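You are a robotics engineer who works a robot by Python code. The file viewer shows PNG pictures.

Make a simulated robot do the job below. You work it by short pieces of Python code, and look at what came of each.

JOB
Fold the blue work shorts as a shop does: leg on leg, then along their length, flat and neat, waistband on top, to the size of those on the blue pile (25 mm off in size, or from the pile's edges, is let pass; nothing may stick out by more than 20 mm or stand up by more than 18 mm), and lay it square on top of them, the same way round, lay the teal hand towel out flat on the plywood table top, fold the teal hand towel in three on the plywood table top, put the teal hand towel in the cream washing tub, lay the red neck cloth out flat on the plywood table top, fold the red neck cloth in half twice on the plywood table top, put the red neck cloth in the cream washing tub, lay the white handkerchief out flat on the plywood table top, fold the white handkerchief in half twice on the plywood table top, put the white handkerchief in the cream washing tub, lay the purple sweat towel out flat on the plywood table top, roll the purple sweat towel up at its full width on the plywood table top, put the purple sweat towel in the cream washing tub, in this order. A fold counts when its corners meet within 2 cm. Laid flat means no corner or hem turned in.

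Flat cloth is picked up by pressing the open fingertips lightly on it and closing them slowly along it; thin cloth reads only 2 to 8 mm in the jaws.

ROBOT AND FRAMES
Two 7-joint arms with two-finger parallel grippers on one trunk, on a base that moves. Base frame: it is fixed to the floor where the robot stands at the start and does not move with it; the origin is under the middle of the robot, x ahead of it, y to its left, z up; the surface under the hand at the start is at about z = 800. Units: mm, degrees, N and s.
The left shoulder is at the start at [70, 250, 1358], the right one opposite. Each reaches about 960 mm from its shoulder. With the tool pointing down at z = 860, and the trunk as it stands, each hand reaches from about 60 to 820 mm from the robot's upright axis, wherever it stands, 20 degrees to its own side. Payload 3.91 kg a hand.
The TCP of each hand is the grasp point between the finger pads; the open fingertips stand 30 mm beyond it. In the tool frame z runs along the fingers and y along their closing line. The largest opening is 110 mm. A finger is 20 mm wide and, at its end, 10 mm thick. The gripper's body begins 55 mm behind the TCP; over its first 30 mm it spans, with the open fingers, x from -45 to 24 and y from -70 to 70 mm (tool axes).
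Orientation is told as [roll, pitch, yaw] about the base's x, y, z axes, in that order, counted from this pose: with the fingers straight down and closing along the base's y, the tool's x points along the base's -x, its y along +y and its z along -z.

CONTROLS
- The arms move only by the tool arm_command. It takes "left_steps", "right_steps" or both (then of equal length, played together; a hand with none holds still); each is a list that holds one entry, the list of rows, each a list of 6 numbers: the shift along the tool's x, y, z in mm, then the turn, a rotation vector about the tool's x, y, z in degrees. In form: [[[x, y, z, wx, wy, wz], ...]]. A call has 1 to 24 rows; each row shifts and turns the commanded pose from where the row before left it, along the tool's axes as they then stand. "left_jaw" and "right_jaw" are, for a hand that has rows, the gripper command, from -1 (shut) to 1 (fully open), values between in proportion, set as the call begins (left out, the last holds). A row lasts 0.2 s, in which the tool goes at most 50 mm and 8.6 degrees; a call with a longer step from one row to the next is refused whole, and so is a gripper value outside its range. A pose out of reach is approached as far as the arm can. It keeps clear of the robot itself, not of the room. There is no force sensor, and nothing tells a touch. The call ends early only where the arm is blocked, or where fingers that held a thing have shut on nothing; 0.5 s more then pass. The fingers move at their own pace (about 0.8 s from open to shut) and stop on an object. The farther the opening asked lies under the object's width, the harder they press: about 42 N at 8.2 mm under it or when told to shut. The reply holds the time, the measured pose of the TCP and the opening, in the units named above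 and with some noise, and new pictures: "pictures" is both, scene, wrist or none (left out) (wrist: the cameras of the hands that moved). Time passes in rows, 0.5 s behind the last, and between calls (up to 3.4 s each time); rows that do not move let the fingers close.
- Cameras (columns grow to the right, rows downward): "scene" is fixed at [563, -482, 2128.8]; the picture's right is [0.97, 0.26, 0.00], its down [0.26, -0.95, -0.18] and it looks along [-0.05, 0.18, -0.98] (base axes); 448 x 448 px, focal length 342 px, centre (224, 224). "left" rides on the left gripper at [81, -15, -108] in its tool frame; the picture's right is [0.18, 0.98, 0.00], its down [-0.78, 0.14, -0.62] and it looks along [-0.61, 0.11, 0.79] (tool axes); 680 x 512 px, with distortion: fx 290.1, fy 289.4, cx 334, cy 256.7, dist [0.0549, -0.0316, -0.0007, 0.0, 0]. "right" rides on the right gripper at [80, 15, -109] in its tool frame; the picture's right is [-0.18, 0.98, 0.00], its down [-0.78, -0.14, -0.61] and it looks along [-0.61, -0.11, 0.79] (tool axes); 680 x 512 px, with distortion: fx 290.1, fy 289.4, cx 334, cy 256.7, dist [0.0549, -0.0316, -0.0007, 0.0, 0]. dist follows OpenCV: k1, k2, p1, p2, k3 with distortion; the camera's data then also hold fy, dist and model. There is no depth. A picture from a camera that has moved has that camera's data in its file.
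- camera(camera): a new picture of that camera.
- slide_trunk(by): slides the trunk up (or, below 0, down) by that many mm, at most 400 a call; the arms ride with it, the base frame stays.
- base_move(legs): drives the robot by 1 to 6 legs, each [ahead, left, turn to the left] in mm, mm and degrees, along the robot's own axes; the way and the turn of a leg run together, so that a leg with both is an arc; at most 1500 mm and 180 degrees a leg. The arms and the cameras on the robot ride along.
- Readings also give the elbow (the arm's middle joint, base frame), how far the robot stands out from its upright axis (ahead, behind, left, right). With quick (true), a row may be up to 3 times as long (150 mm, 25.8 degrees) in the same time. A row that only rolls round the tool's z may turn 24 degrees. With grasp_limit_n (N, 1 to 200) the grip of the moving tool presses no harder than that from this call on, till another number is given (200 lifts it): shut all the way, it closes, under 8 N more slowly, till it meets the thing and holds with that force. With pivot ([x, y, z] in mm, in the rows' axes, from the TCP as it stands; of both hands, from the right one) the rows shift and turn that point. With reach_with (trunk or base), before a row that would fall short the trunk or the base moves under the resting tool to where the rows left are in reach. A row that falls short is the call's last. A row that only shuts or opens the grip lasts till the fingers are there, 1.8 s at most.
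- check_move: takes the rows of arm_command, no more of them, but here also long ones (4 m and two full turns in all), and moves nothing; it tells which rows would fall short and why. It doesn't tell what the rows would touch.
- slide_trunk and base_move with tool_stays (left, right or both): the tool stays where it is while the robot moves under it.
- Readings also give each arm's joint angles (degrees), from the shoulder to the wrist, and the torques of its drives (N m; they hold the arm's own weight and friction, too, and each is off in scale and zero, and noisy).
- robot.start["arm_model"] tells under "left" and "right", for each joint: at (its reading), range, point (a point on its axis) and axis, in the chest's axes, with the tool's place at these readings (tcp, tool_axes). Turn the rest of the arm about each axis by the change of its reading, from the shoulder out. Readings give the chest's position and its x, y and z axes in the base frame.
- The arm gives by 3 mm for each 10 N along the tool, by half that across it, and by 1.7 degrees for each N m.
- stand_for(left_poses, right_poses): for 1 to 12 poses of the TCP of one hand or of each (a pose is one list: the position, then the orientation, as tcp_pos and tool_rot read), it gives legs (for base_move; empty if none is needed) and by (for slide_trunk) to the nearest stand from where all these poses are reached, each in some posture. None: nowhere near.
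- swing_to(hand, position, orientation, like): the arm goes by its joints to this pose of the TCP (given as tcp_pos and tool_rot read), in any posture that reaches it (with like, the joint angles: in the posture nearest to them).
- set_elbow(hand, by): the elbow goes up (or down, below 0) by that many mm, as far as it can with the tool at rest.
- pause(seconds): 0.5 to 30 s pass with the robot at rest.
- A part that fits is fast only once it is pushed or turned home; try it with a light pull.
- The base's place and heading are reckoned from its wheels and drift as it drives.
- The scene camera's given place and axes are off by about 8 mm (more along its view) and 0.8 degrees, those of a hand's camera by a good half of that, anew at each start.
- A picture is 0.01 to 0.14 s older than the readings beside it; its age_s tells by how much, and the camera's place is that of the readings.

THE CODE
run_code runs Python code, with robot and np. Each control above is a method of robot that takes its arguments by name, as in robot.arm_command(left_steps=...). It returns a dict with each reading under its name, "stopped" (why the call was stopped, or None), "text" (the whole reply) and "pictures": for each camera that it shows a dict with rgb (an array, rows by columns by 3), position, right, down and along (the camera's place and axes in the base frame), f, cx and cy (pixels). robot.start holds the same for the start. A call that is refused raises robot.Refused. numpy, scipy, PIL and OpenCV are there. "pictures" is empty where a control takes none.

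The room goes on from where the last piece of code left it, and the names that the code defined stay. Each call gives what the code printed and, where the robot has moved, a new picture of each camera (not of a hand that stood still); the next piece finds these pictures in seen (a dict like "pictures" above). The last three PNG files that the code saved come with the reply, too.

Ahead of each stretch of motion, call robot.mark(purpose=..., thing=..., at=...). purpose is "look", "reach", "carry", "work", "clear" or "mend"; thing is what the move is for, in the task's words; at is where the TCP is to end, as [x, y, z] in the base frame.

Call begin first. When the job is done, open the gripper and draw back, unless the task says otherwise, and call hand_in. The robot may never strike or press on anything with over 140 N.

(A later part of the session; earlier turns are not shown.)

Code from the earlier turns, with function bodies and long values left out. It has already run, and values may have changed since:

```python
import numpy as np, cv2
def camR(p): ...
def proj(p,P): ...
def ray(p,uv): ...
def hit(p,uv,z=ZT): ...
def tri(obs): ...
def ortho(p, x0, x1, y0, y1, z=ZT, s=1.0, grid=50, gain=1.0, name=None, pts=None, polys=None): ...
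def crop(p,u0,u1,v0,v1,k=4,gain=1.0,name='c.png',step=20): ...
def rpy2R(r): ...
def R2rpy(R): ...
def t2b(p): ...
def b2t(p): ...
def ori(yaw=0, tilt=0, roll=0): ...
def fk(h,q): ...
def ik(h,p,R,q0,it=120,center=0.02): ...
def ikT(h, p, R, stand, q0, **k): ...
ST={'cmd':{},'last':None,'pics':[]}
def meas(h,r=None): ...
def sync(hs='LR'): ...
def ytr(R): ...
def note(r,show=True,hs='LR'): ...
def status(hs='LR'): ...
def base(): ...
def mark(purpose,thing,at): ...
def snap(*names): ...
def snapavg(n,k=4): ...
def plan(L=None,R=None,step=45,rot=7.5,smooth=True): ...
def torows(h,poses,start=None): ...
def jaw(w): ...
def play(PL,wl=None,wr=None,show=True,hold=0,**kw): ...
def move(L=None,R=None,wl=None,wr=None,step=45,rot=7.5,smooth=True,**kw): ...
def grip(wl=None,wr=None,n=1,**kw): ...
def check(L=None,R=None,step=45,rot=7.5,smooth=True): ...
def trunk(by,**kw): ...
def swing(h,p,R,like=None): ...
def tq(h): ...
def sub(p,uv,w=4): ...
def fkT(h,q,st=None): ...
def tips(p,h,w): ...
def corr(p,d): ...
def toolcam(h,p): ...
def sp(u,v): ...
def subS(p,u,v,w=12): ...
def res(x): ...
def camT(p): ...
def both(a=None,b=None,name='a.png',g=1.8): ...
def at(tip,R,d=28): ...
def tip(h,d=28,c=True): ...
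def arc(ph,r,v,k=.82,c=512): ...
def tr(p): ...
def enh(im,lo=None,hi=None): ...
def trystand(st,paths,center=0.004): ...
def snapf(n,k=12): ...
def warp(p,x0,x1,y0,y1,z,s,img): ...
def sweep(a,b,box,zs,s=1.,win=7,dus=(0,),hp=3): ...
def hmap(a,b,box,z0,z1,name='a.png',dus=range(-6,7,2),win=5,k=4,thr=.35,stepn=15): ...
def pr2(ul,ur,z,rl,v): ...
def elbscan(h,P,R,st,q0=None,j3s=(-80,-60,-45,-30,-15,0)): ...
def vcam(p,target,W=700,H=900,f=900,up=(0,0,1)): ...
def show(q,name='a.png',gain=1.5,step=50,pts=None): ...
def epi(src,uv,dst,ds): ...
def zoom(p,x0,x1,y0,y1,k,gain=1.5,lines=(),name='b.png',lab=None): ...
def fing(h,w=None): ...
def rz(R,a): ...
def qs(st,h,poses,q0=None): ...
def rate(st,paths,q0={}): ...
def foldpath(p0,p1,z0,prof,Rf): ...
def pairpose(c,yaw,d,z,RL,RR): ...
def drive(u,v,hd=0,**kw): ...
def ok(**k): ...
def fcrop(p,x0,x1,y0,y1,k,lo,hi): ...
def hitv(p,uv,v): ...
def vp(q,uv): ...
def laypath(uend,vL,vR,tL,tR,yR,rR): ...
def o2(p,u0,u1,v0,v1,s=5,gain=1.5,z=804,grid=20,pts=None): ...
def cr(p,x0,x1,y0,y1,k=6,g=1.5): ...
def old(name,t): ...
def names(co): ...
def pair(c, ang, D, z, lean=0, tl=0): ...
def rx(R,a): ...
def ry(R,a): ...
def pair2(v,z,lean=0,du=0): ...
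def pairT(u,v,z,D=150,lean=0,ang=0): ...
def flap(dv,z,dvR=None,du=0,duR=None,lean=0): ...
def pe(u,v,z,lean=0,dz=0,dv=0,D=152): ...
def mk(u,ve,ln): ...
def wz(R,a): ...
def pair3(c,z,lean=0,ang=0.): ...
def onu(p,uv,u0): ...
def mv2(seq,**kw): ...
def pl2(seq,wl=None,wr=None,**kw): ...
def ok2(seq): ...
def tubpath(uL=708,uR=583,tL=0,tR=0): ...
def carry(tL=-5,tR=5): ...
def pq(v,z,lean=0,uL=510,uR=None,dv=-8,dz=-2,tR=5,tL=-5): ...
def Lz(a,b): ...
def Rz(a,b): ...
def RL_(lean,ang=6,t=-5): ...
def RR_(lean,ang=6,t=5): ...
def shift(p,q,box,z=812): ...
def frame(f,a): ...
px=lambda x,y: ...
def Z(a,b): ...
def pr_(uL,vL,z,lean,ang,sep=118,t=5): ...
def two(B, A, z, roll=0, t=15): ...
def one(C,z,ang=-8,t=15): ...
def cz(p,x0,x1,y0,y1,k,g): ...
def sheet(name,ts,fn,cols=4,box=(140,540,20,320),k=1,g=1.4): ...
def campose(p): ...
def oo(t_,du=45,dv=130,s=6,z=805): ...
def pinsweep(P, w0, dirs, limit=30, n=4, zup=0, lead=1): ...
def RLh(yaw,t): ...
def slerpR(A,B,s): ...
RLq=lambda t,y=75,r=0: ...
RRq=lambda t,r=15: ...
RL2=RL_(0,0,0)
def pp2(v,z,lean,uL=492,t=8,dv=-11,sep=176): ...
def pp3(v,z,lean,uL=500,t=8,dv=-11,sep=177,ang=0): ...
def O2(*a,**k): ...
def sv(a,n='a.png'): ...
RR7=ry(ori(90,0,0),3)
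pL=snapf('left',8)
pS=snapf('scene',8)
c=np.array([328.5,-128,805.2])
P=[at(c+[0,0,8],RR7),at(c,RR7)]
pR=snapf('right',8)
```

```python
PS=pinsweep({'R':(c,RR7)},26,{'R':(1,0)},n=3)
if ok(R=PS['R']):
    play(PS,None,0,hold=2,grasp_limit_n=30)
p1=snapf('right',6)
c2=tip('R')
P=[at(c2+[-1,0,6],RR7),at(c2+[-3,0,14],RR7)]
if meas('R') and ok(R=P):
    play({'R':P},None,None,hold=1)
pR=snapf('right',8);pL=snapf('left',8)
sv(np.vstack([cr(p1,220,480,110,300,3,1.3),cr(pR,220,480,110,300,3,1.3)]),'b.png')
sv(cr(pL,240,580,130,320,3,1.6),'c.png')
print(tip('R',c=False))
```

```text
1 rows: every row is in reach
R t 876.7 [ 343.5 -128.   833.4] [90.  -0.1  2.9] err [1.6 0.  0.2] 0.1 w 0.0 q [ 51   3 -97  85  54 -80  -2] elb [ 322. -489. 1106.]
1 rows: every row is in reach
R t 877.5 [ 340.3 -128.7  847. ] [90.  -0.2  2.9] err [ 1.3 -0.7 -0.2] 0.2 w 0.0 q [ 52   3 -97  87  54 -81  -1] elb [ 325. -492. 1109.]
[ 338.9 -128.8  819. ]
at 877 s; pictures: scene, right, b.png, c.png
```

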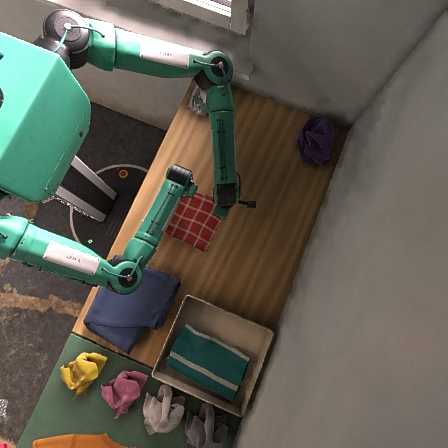

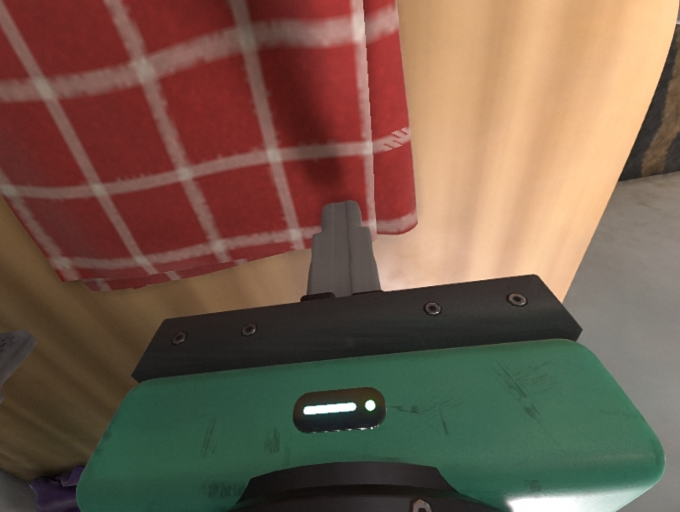

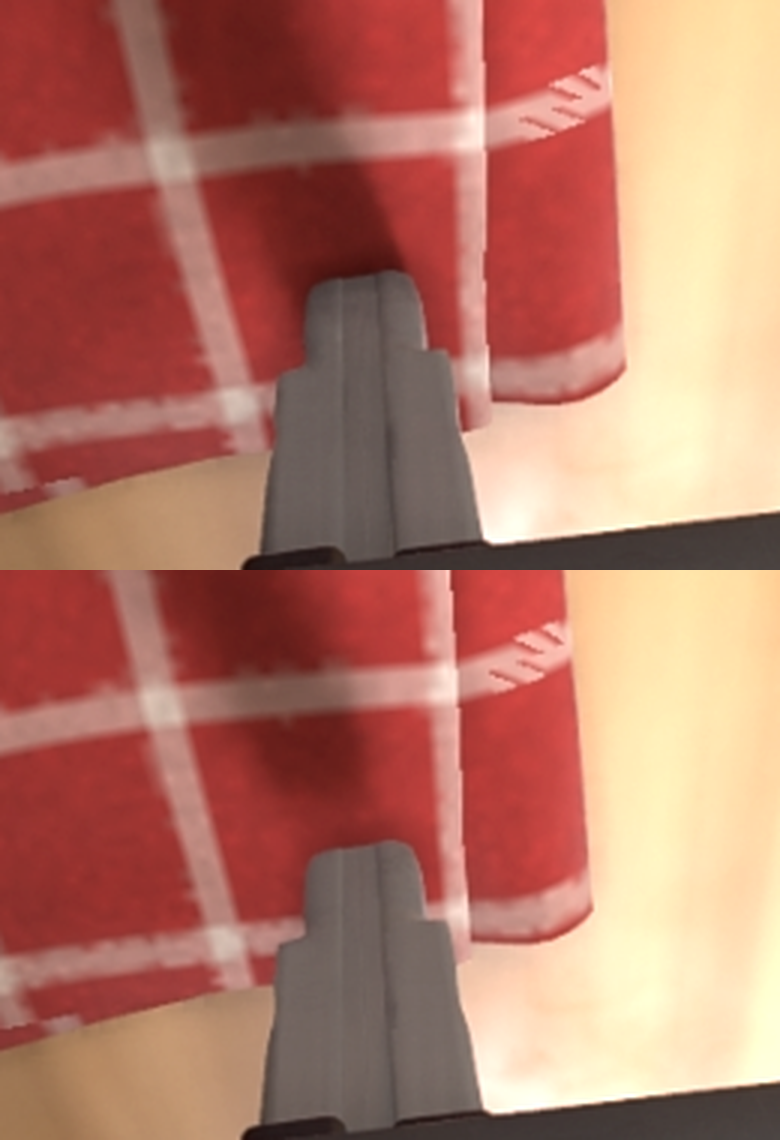

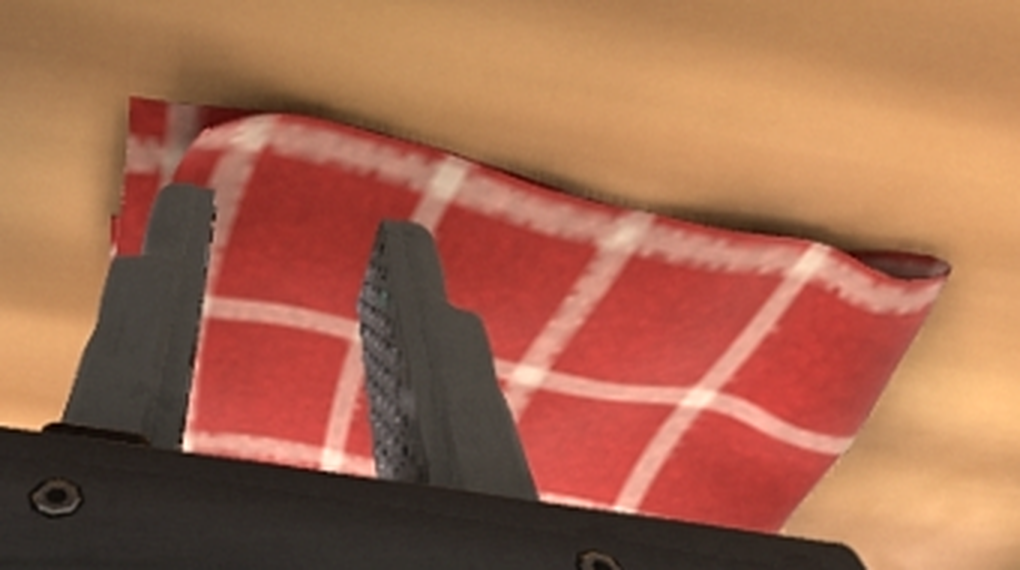

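```python
for n in ('scene','left','right'):
    print(n,sorted(set(round(e['t'],1) for e in ST['pics'] if e.get('name')==n and e.get('t') and e['t']>825)))
```

```text
scene [865.2, 868.8, 874.9]
left [825.2, 826.1, 826.8, 828.8, 830.9, 834.3, 836.4, 837.6, 838.3, 842.4, 845.3, 848.0, 849.4, 855.5, 858.8, 865.2, 868.8, 874.9, 877.5]
right [825.2, 834.3, 835.4, 836.4, 837.6, 838.3, 842.4, 845.3, 848.0, 849.4, 855.5, 858.8, 865.2, 868.8, 872.0, 874.9, 875.7, 876.7, 877.5]
at 877 s; pictures: none, as the robot has not moved
```

```python
sheet('left',[838.3,842.4,845.3,848.0,849.4,855.5,858.8,865.2,868.8],'a.png',cols=3,box=(60,660,0,340),k=0.9)
sheet('right',[838.3,842.4,845.3,848.0,849.4,855.5,858.8,865.2,868.8],'b.png',cols=3,box=(0,600,0,340),k=0.9,g=1.1)
sv(O2(old('scene',865.2),240,600,-360,-20,s=2.5,z=806,gain=1.3,grid=50),'c.png')
```

```text
at 877 s; pictures: b.png, _o.png, c.png
```

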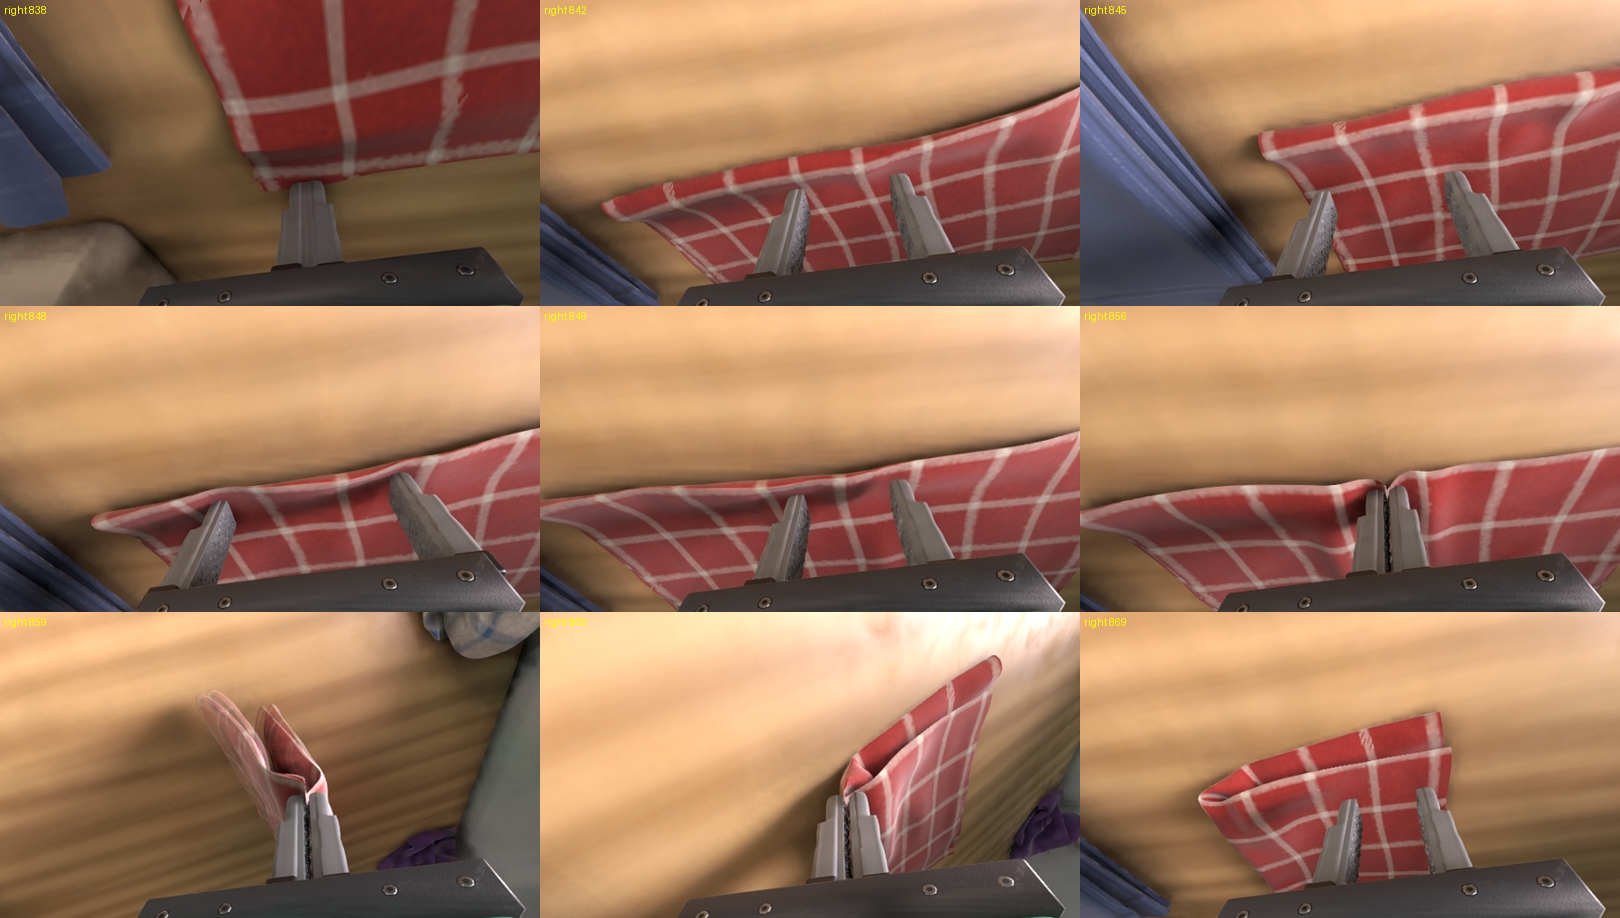

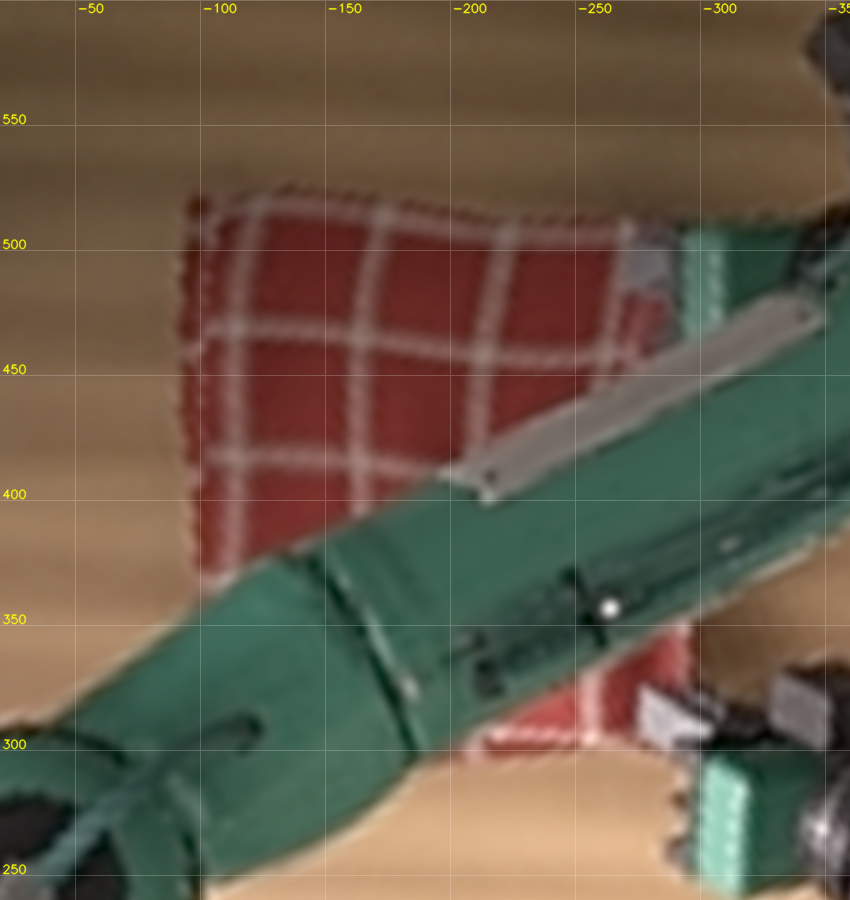

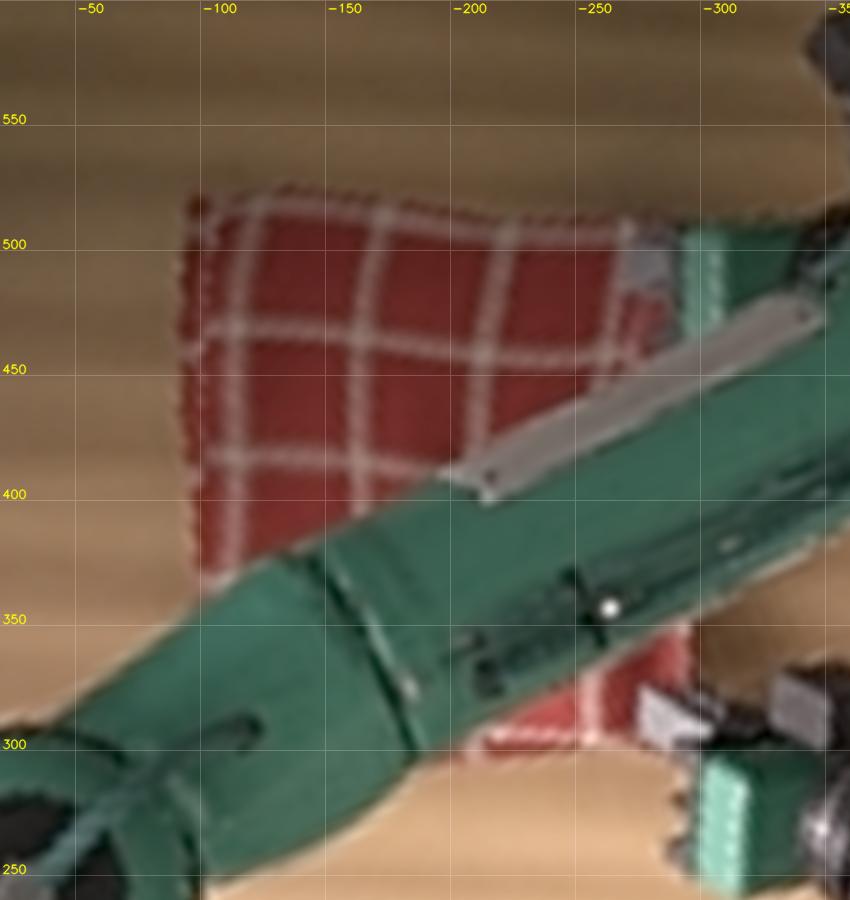

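```python
a=old('right',858.8);b=old('left',858.8)
print(a['position'],b['position'])
sv(cr(a,190,400,50,240,5,1.3),'a.png');sv(cr(b,230,460,60,260,5,2.0),'b.png')
sheet('left',[845.3,849.4,855.5,858.8,865.2,868.8],'c.png',cols=3,box=(60,660,0,340),k=0.9)
```

```text
[ 222.2  -38.7 1138.2] [ 580.3  -27.3 1153.5]
at 877 s; pictures: a.png, b.png, c.png
```

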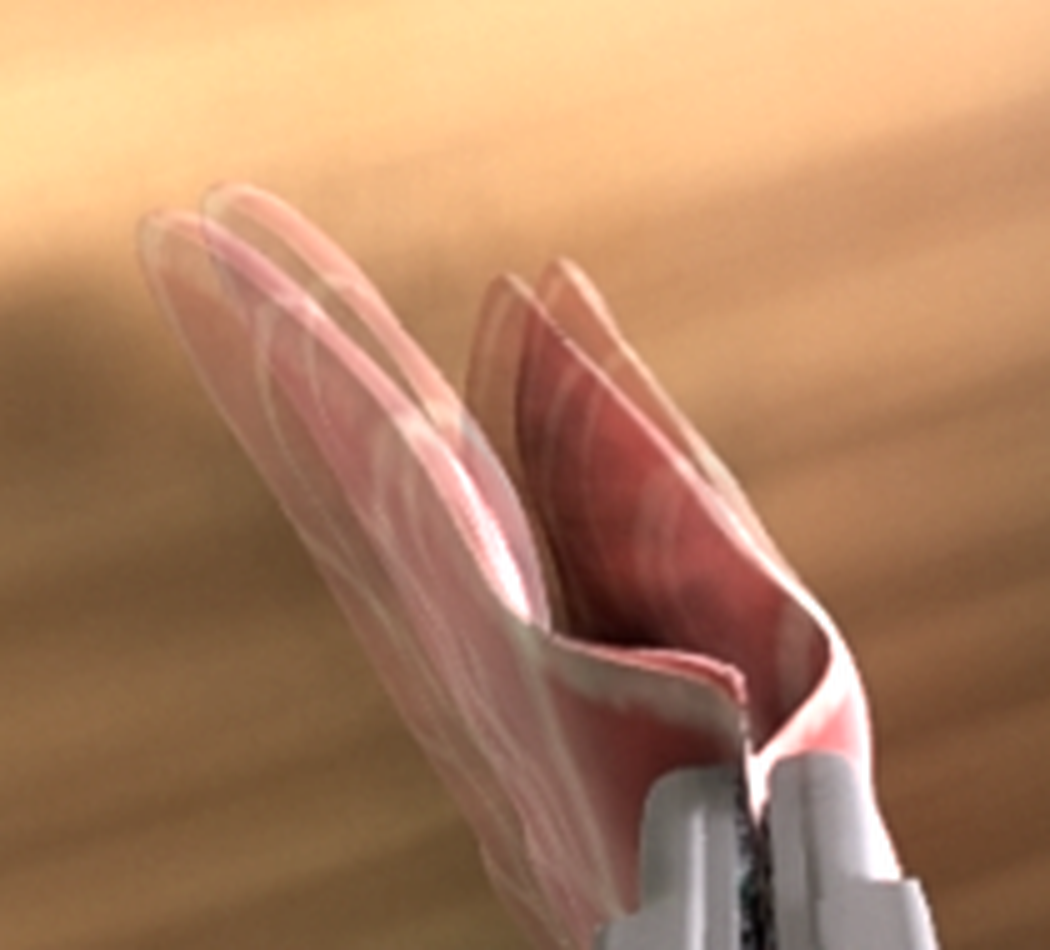

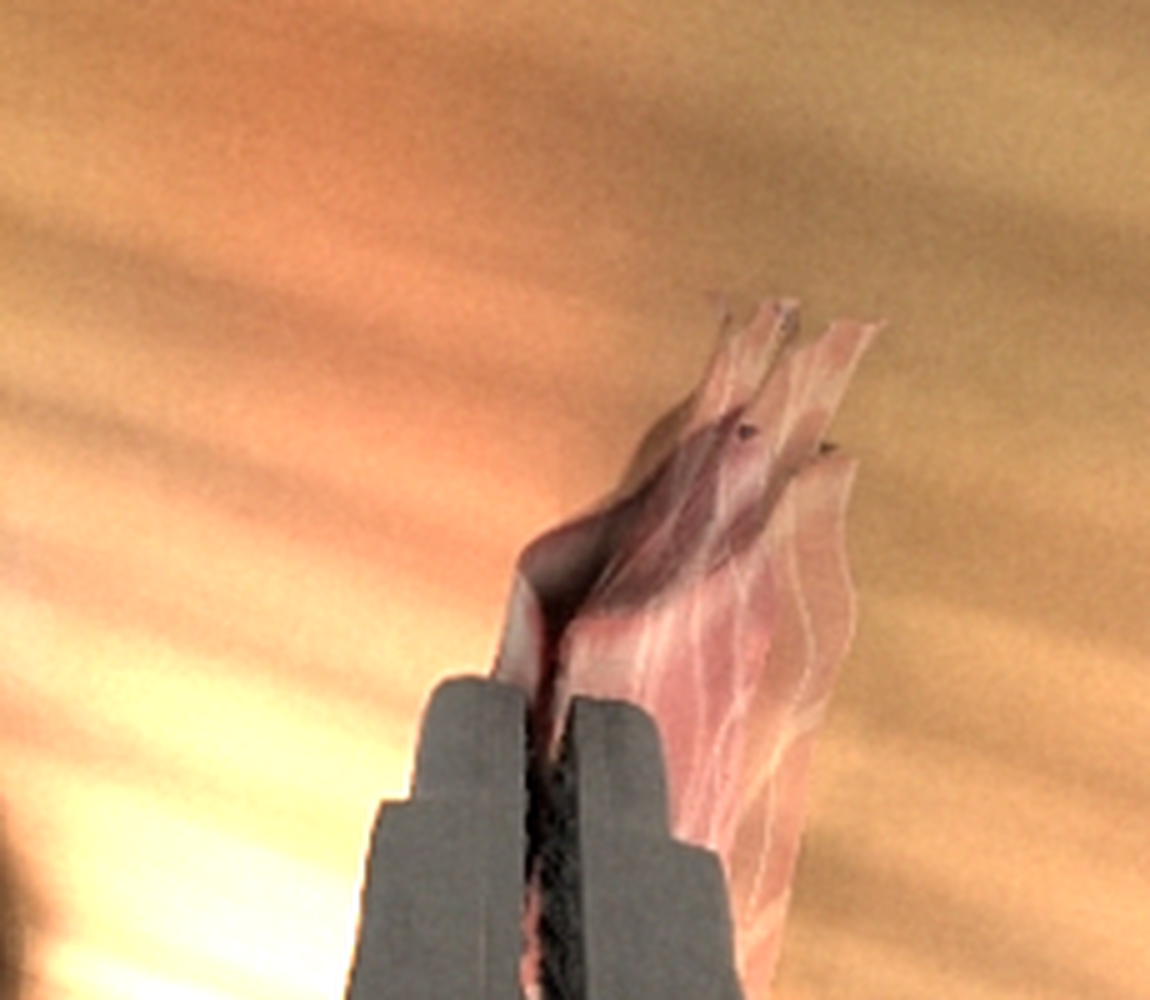

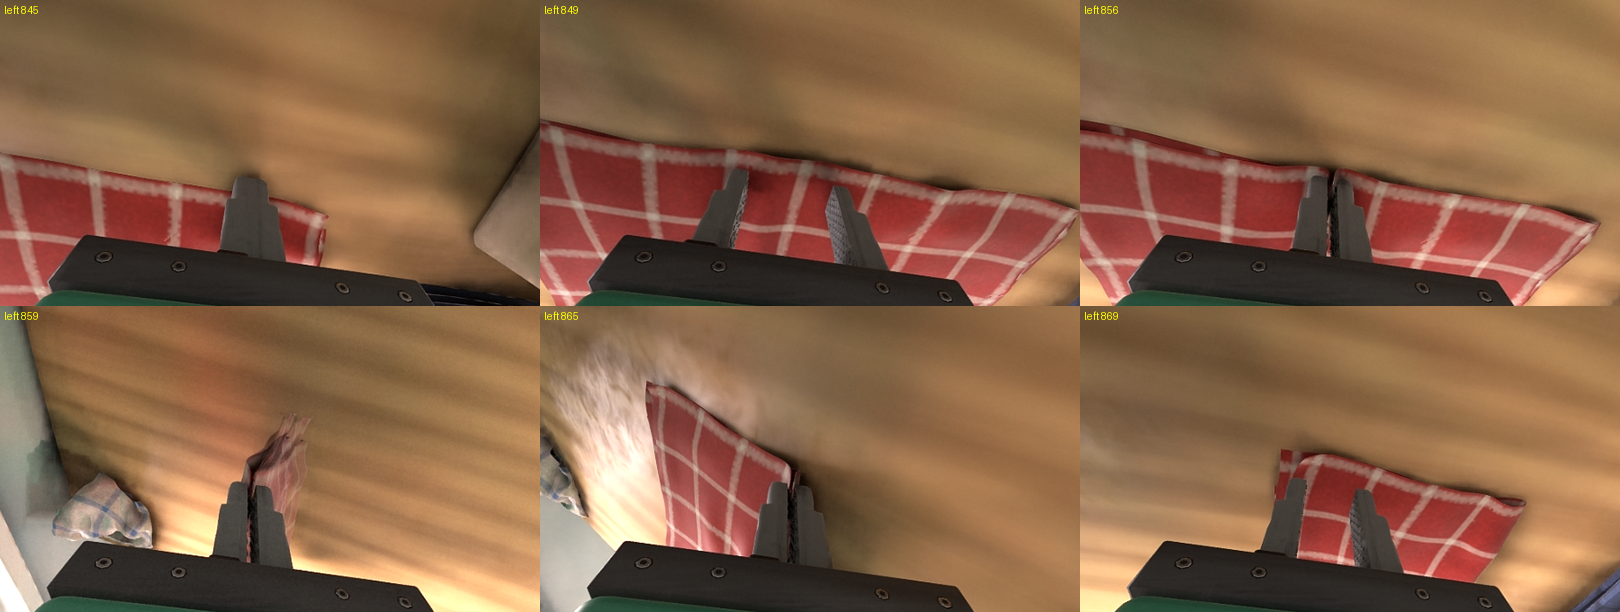

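```python
print(ST.keys())
ts=sorted(set(round(e['t'],1) for e in ST['pics'] if e.get('name')=='left' and e.get('t') and 480<e['t']<790))
print(len(ts),ts)
```

```text
dict_keys(['cmd', 'last', 'pics', 'scene', 'right', 'left'])
93 [480.6, 485.1, 489.4, 492.4, 494.4, 498.4, 499.4, 502.0, 504.7, 512.3, 518.6, 520.2, 522.3, 524.4, 525.5, 528.7, 532.9, 535.7, 538.8, 541.3, 548.9, 556.1, 557.6, 561.2, 563.7, 567.0, 569.5, 575.5, 578.0, 581.6, 583.5, 587.3, 589.3, 593.8, 594.7, 596.0, 597.1, 598.8, 600.3, 602.7, 604.8, 607.8, 609.5, 614.3, 619.0, 626.7, 630.0, 634.0, 636.4, 638.3, 640.0, 642.4, 644.7, 645.9, 648.3, 649.2, 652.7, 655.1, 659.2, 661.4, 666.3, 668.8, 670.6, 672.7, 675.0, 676.4, 677.5, 678.9, 679.9, 681.4, 687.6, 696.5, 700.4, 704.8, 706.5, 707.6, 709.1, 711.4, 715.1, 717.0, 718.7, 720.7, 722.0, 723.3, 724.6, 725.5, 728.5, 746.0, 760.9, 769.6, 772.8, 775.0, 782.1]
at 877 s; pictures: none, as the robot has not moved
```

```python
sheet('left',[t for t in ts if 590<t<662][:30],'a.png',cols=6,box=(120,600,40,340),k=0.62)
sheet('left',[t for t in ts if 662<t<750][:30],'b.png',cols=6,box=(120,600,40,340),k=0.62)
tr=sorted(set(round(e['t'],1) for e in ST['pics'] if e.get('name')=='right' and e.get('t') and 660<e['t']<730))
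sheet('right',tr[:30],'c.png',cols=6,box=(100,580,40,340),k=0.62,g=1.1)
```

```text
at 877 s; pictures: a.png, b.png, c.png
```

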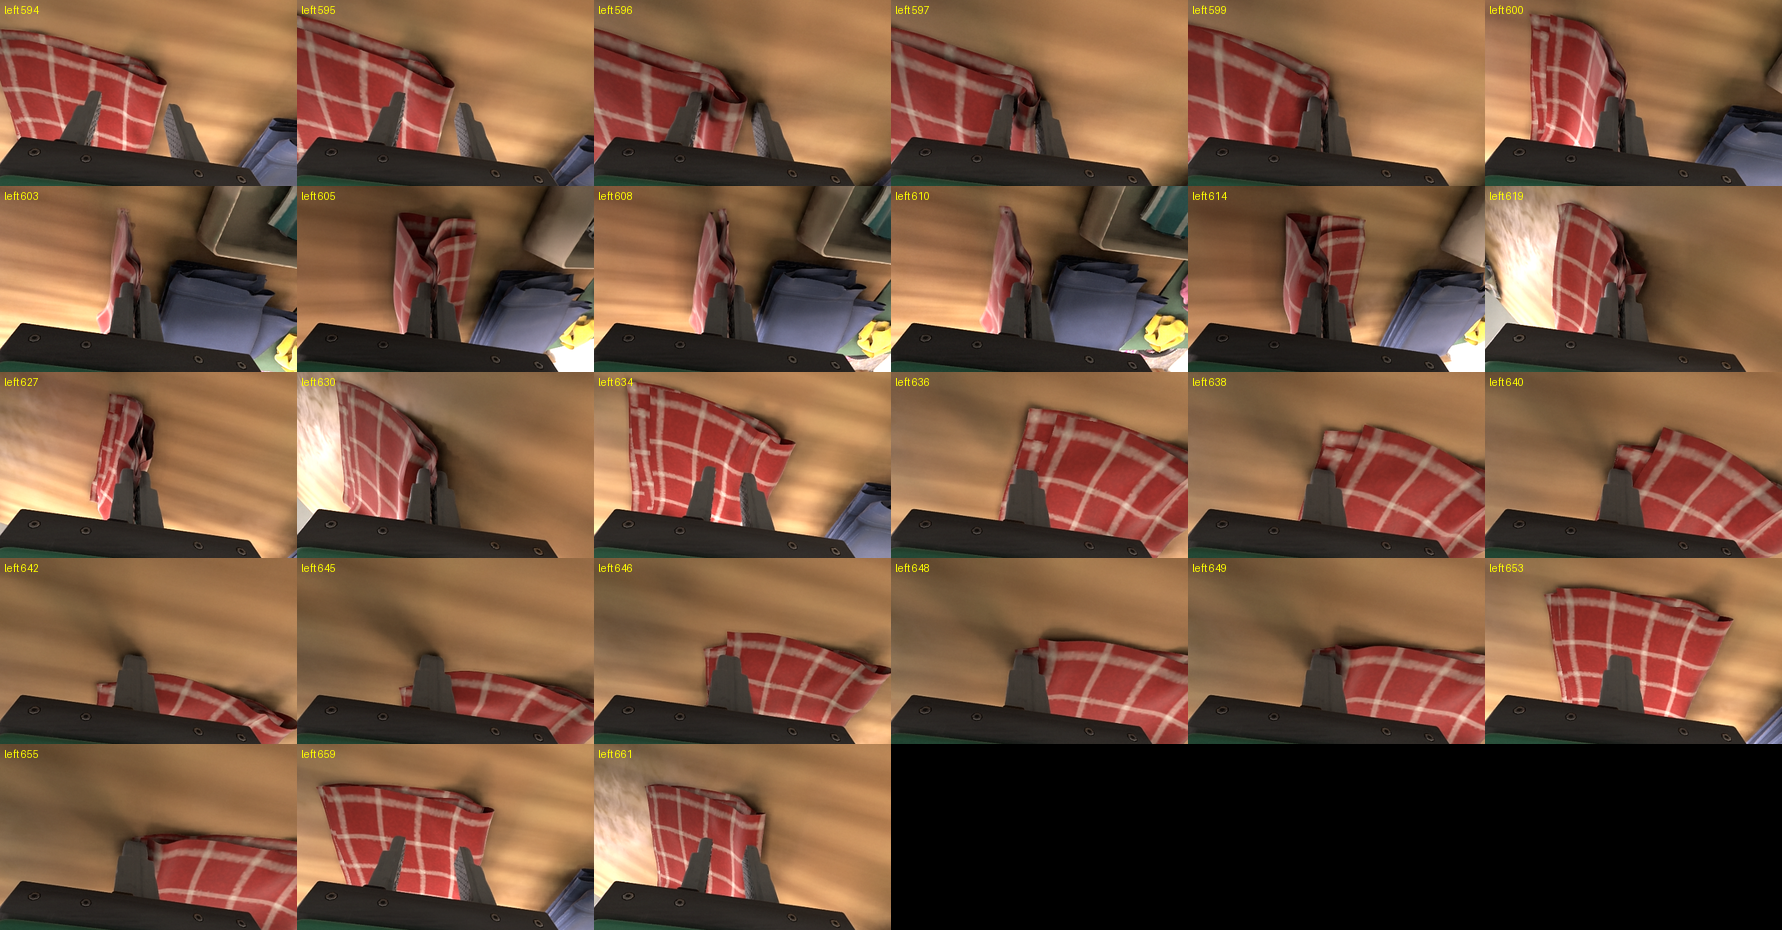

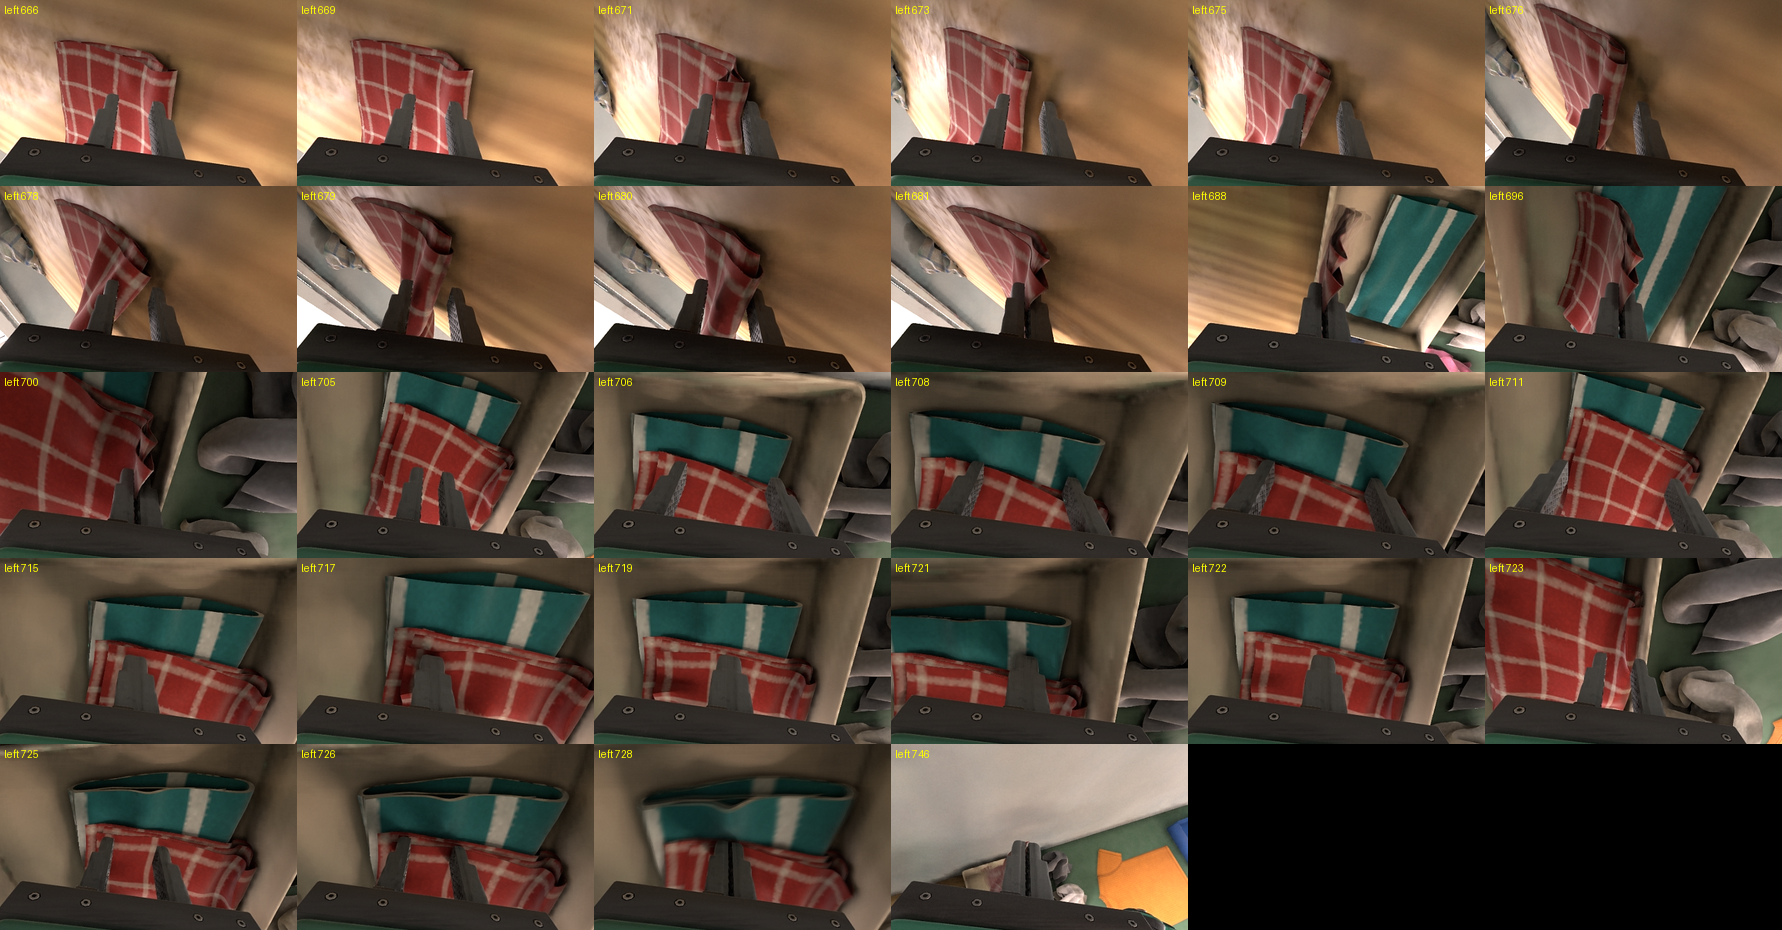

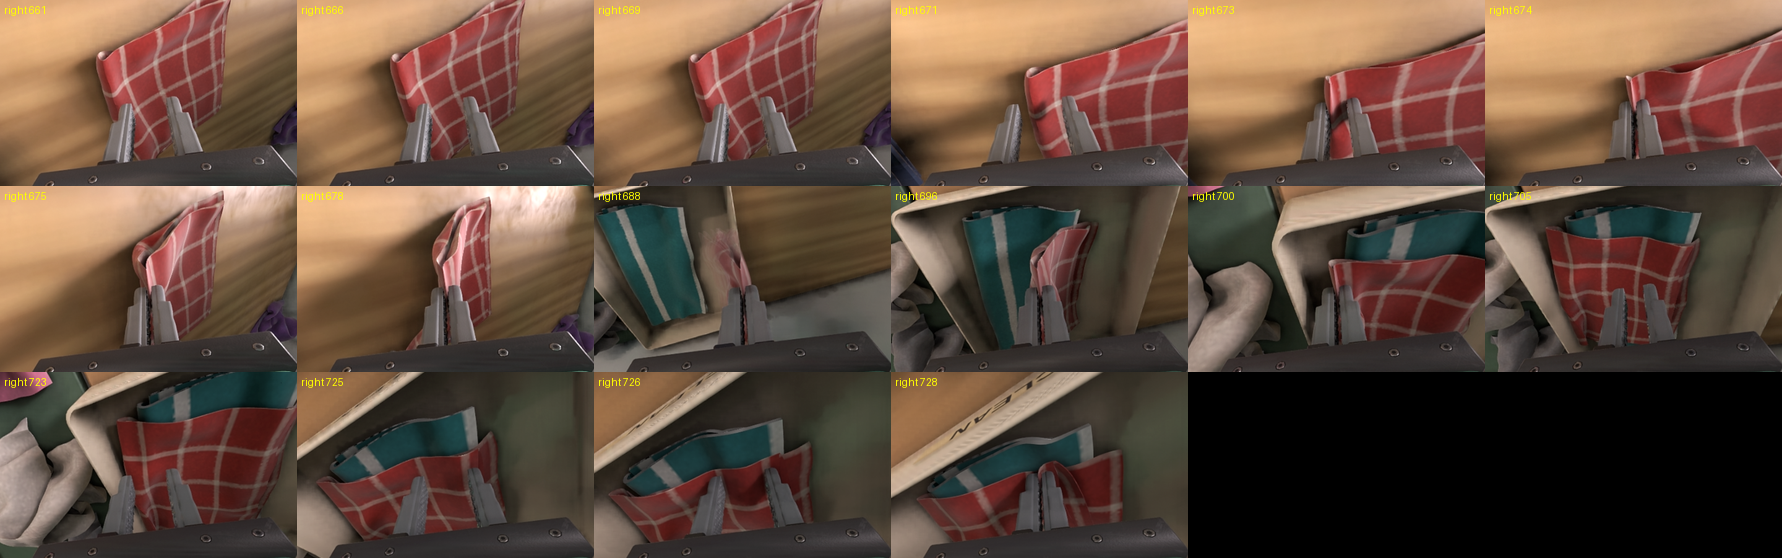

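```python
A=O2(pL,440,560,-220,-60,s=7,z=805,gain=1.5,grid=20);sv(A,'a.png')
B=O2(pR,280,560,-240,-60,s=4,z=805,gain=1.2,grid=20);sv(B,'b.png')
print(pL['position'],pR['position'])
```

```text
[ 600.3 -111.5 1002.6] [ 335.8 -210.1  961. ]
at 877 s; pictures: a.png, _o.png, b.png
```

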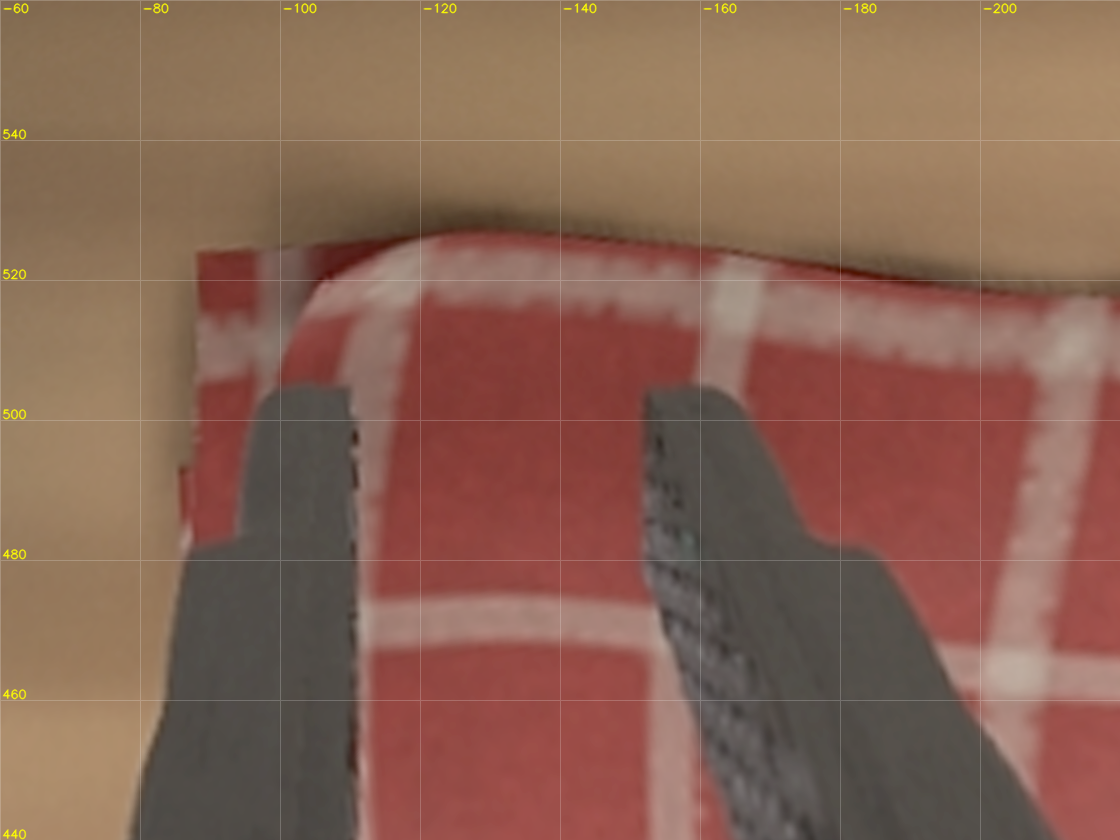

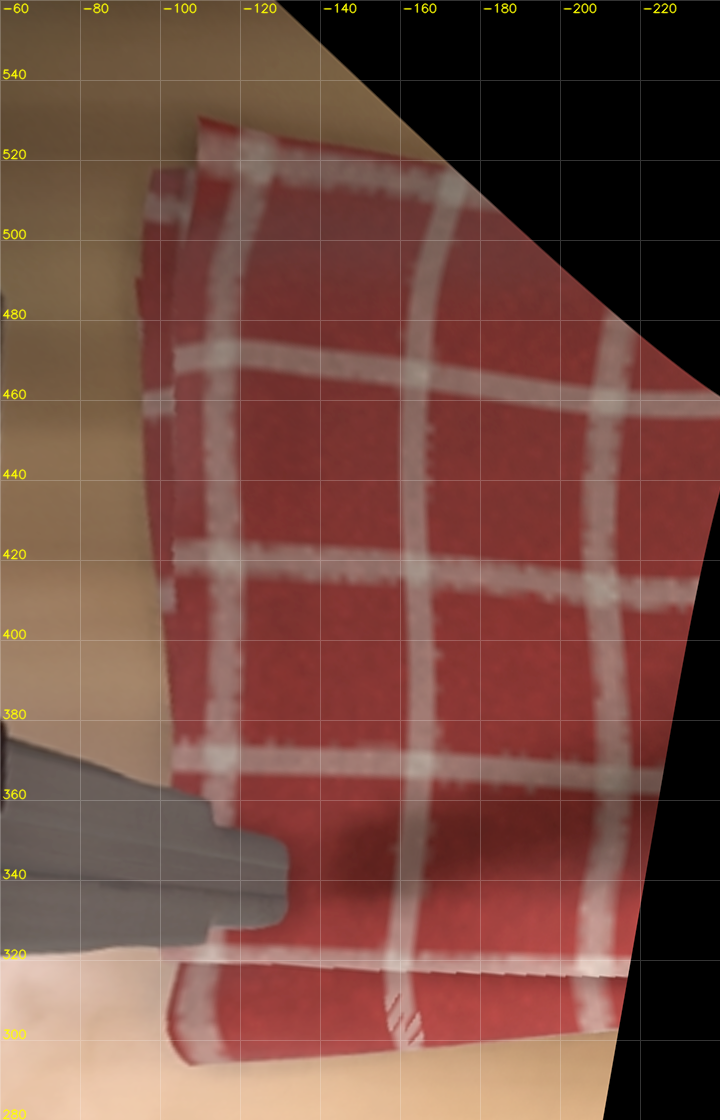

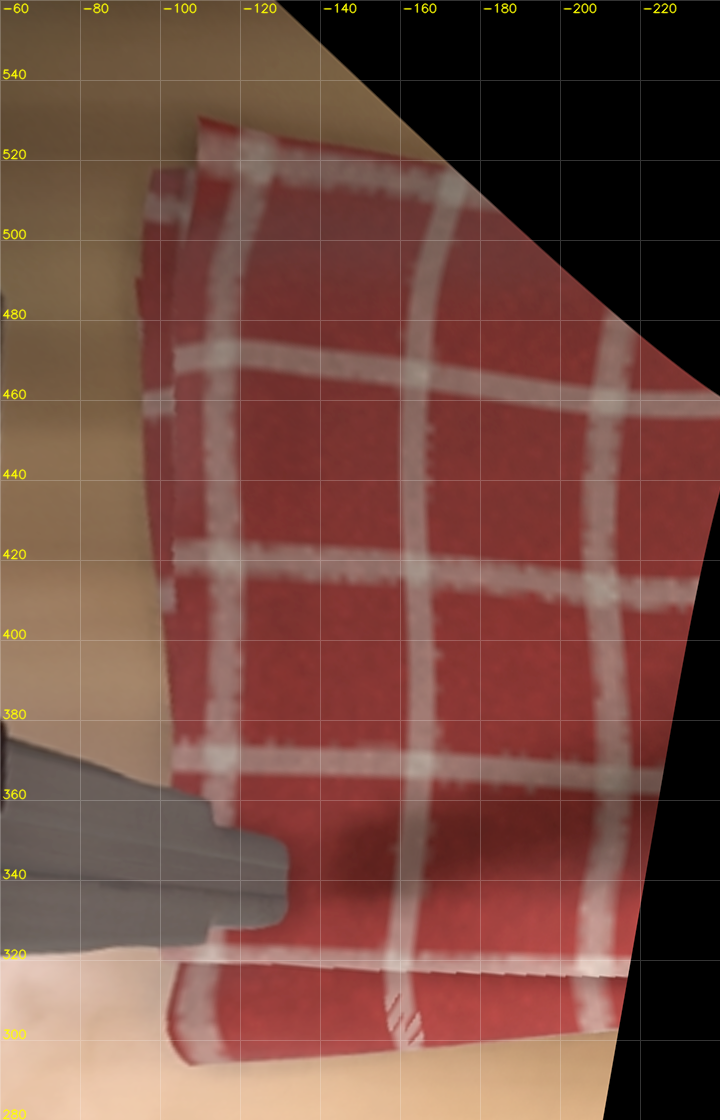

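```python
RR8=ori(90,0,0)
cL=np.array([514.5,-127.0,803.6])
PL=[at((517,-128.5,838),RL2),at(cL+[0,0,14],RL2),at(cL+[0,0,5],RL2)]
PR=[at((333,-128,819),slerpR(RR7,RR8,.5)),at((327,-128,818),RR8),at((327,-128,818),RR8)]
if ok(L=PL,R=PR):
    mark('mend','red neck cloth: top pair corners',at(cL,RL2)[0])
    play({'L':PL,'R':PR},26,None,hold=1)
pL=snapf('left',8)
sv(cr(pL,230,480,100,280,4,1.6),'b.png')
print(tip('L',c=False))
```

```text
2 rows: every row is in reach
L t 879.0 [ 514.9 -126.2  836.4] [180.  -0.   0.] err [ 0.4  0.8 -0.2] 0.0 w 25.6 q [  60   25  -96   80   65  -68 -118] elb [ 334.  163. 1176.]
R t 879.0 [ 328.  -128.3  846.3] [90.  -0.1  0. ] err [ 1.  -0.3  0.3] 0.1 w 0.0 q [ 51   3 -98  90  50 -81   2] elb [ 322. -493. 1107.]
[ 514.9 -126.2  808.4]
at 879 s; pictures: scene, right, left, b.png
```

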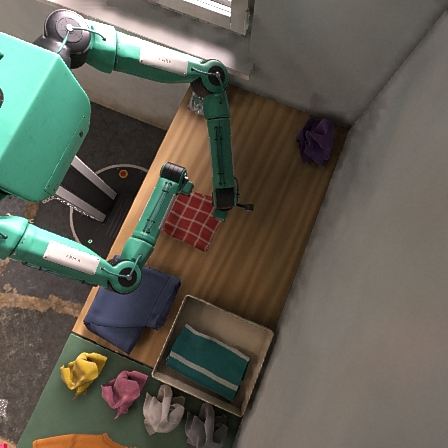

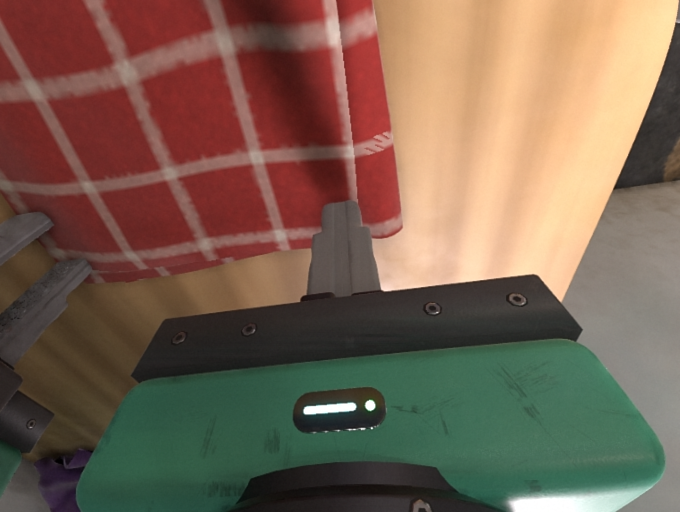

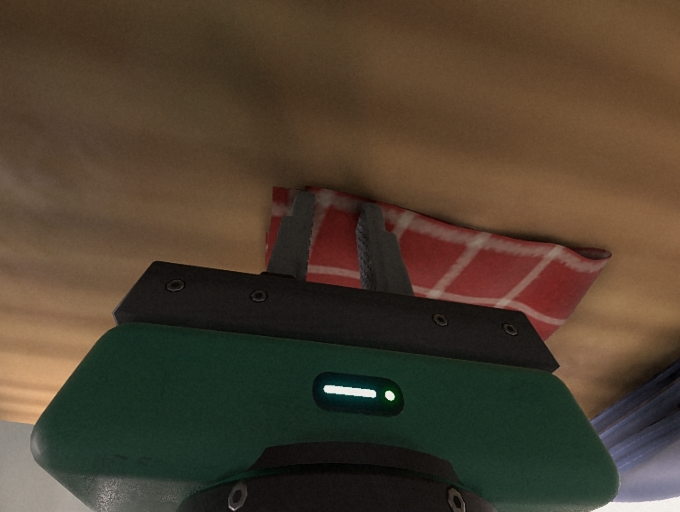

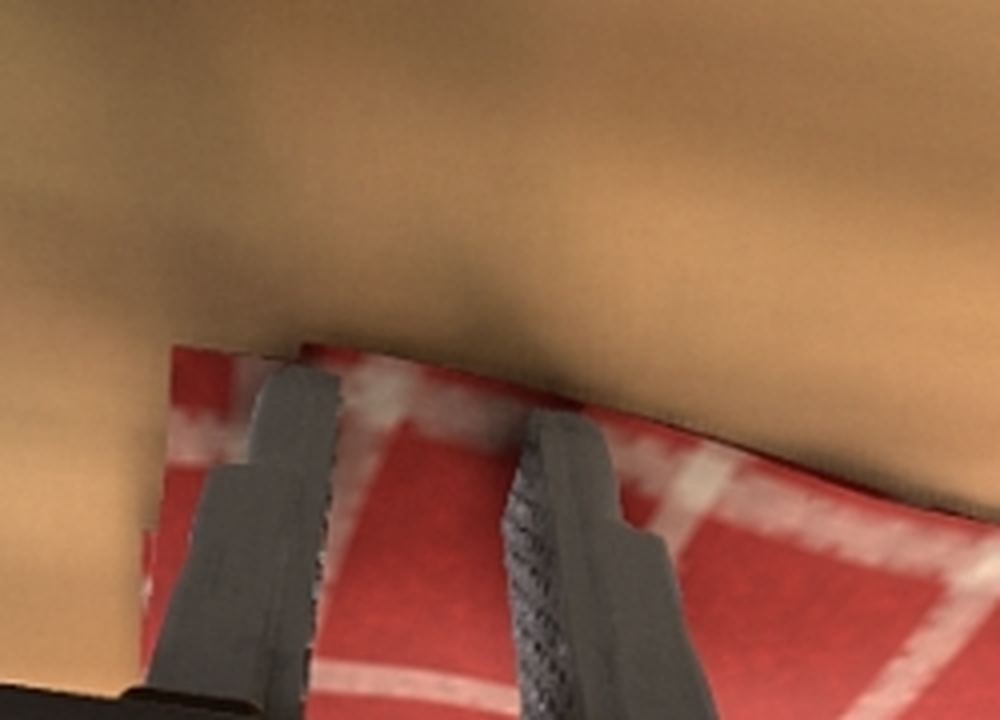

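```python
for nm,uv,z in (('top',(305.5-.5,186.3-.5),808),('top',(305.5-.5,186.3-.5),812),('2nd',(273-.5,186.5-.5),804.5),('3rd',(266-.5,232.5-.5),805)):
    print(nm,z,hit(pL,uv,z))
pR=snapf('right',8)
sv(O2(pL,440,560,-330,-60,s=5,z=805,gain=1.7,grid=20),'a.png')
sv(cr(pR,0,160,180,330,7,1.8),'b.png')
sv(cr(pL,480,640,210,320,7,2.2),'c.png')
```

```text
top 808 [ 529.9 -105.8  808. ]
top 812 [ 531.7 -105.9  812. ]
2nd 804.5 [525.  -88.6 804.5]
3rd 805 [495.  -85.9 805. ]
at 879 s; pictures: a.png, b.png, c.png
```

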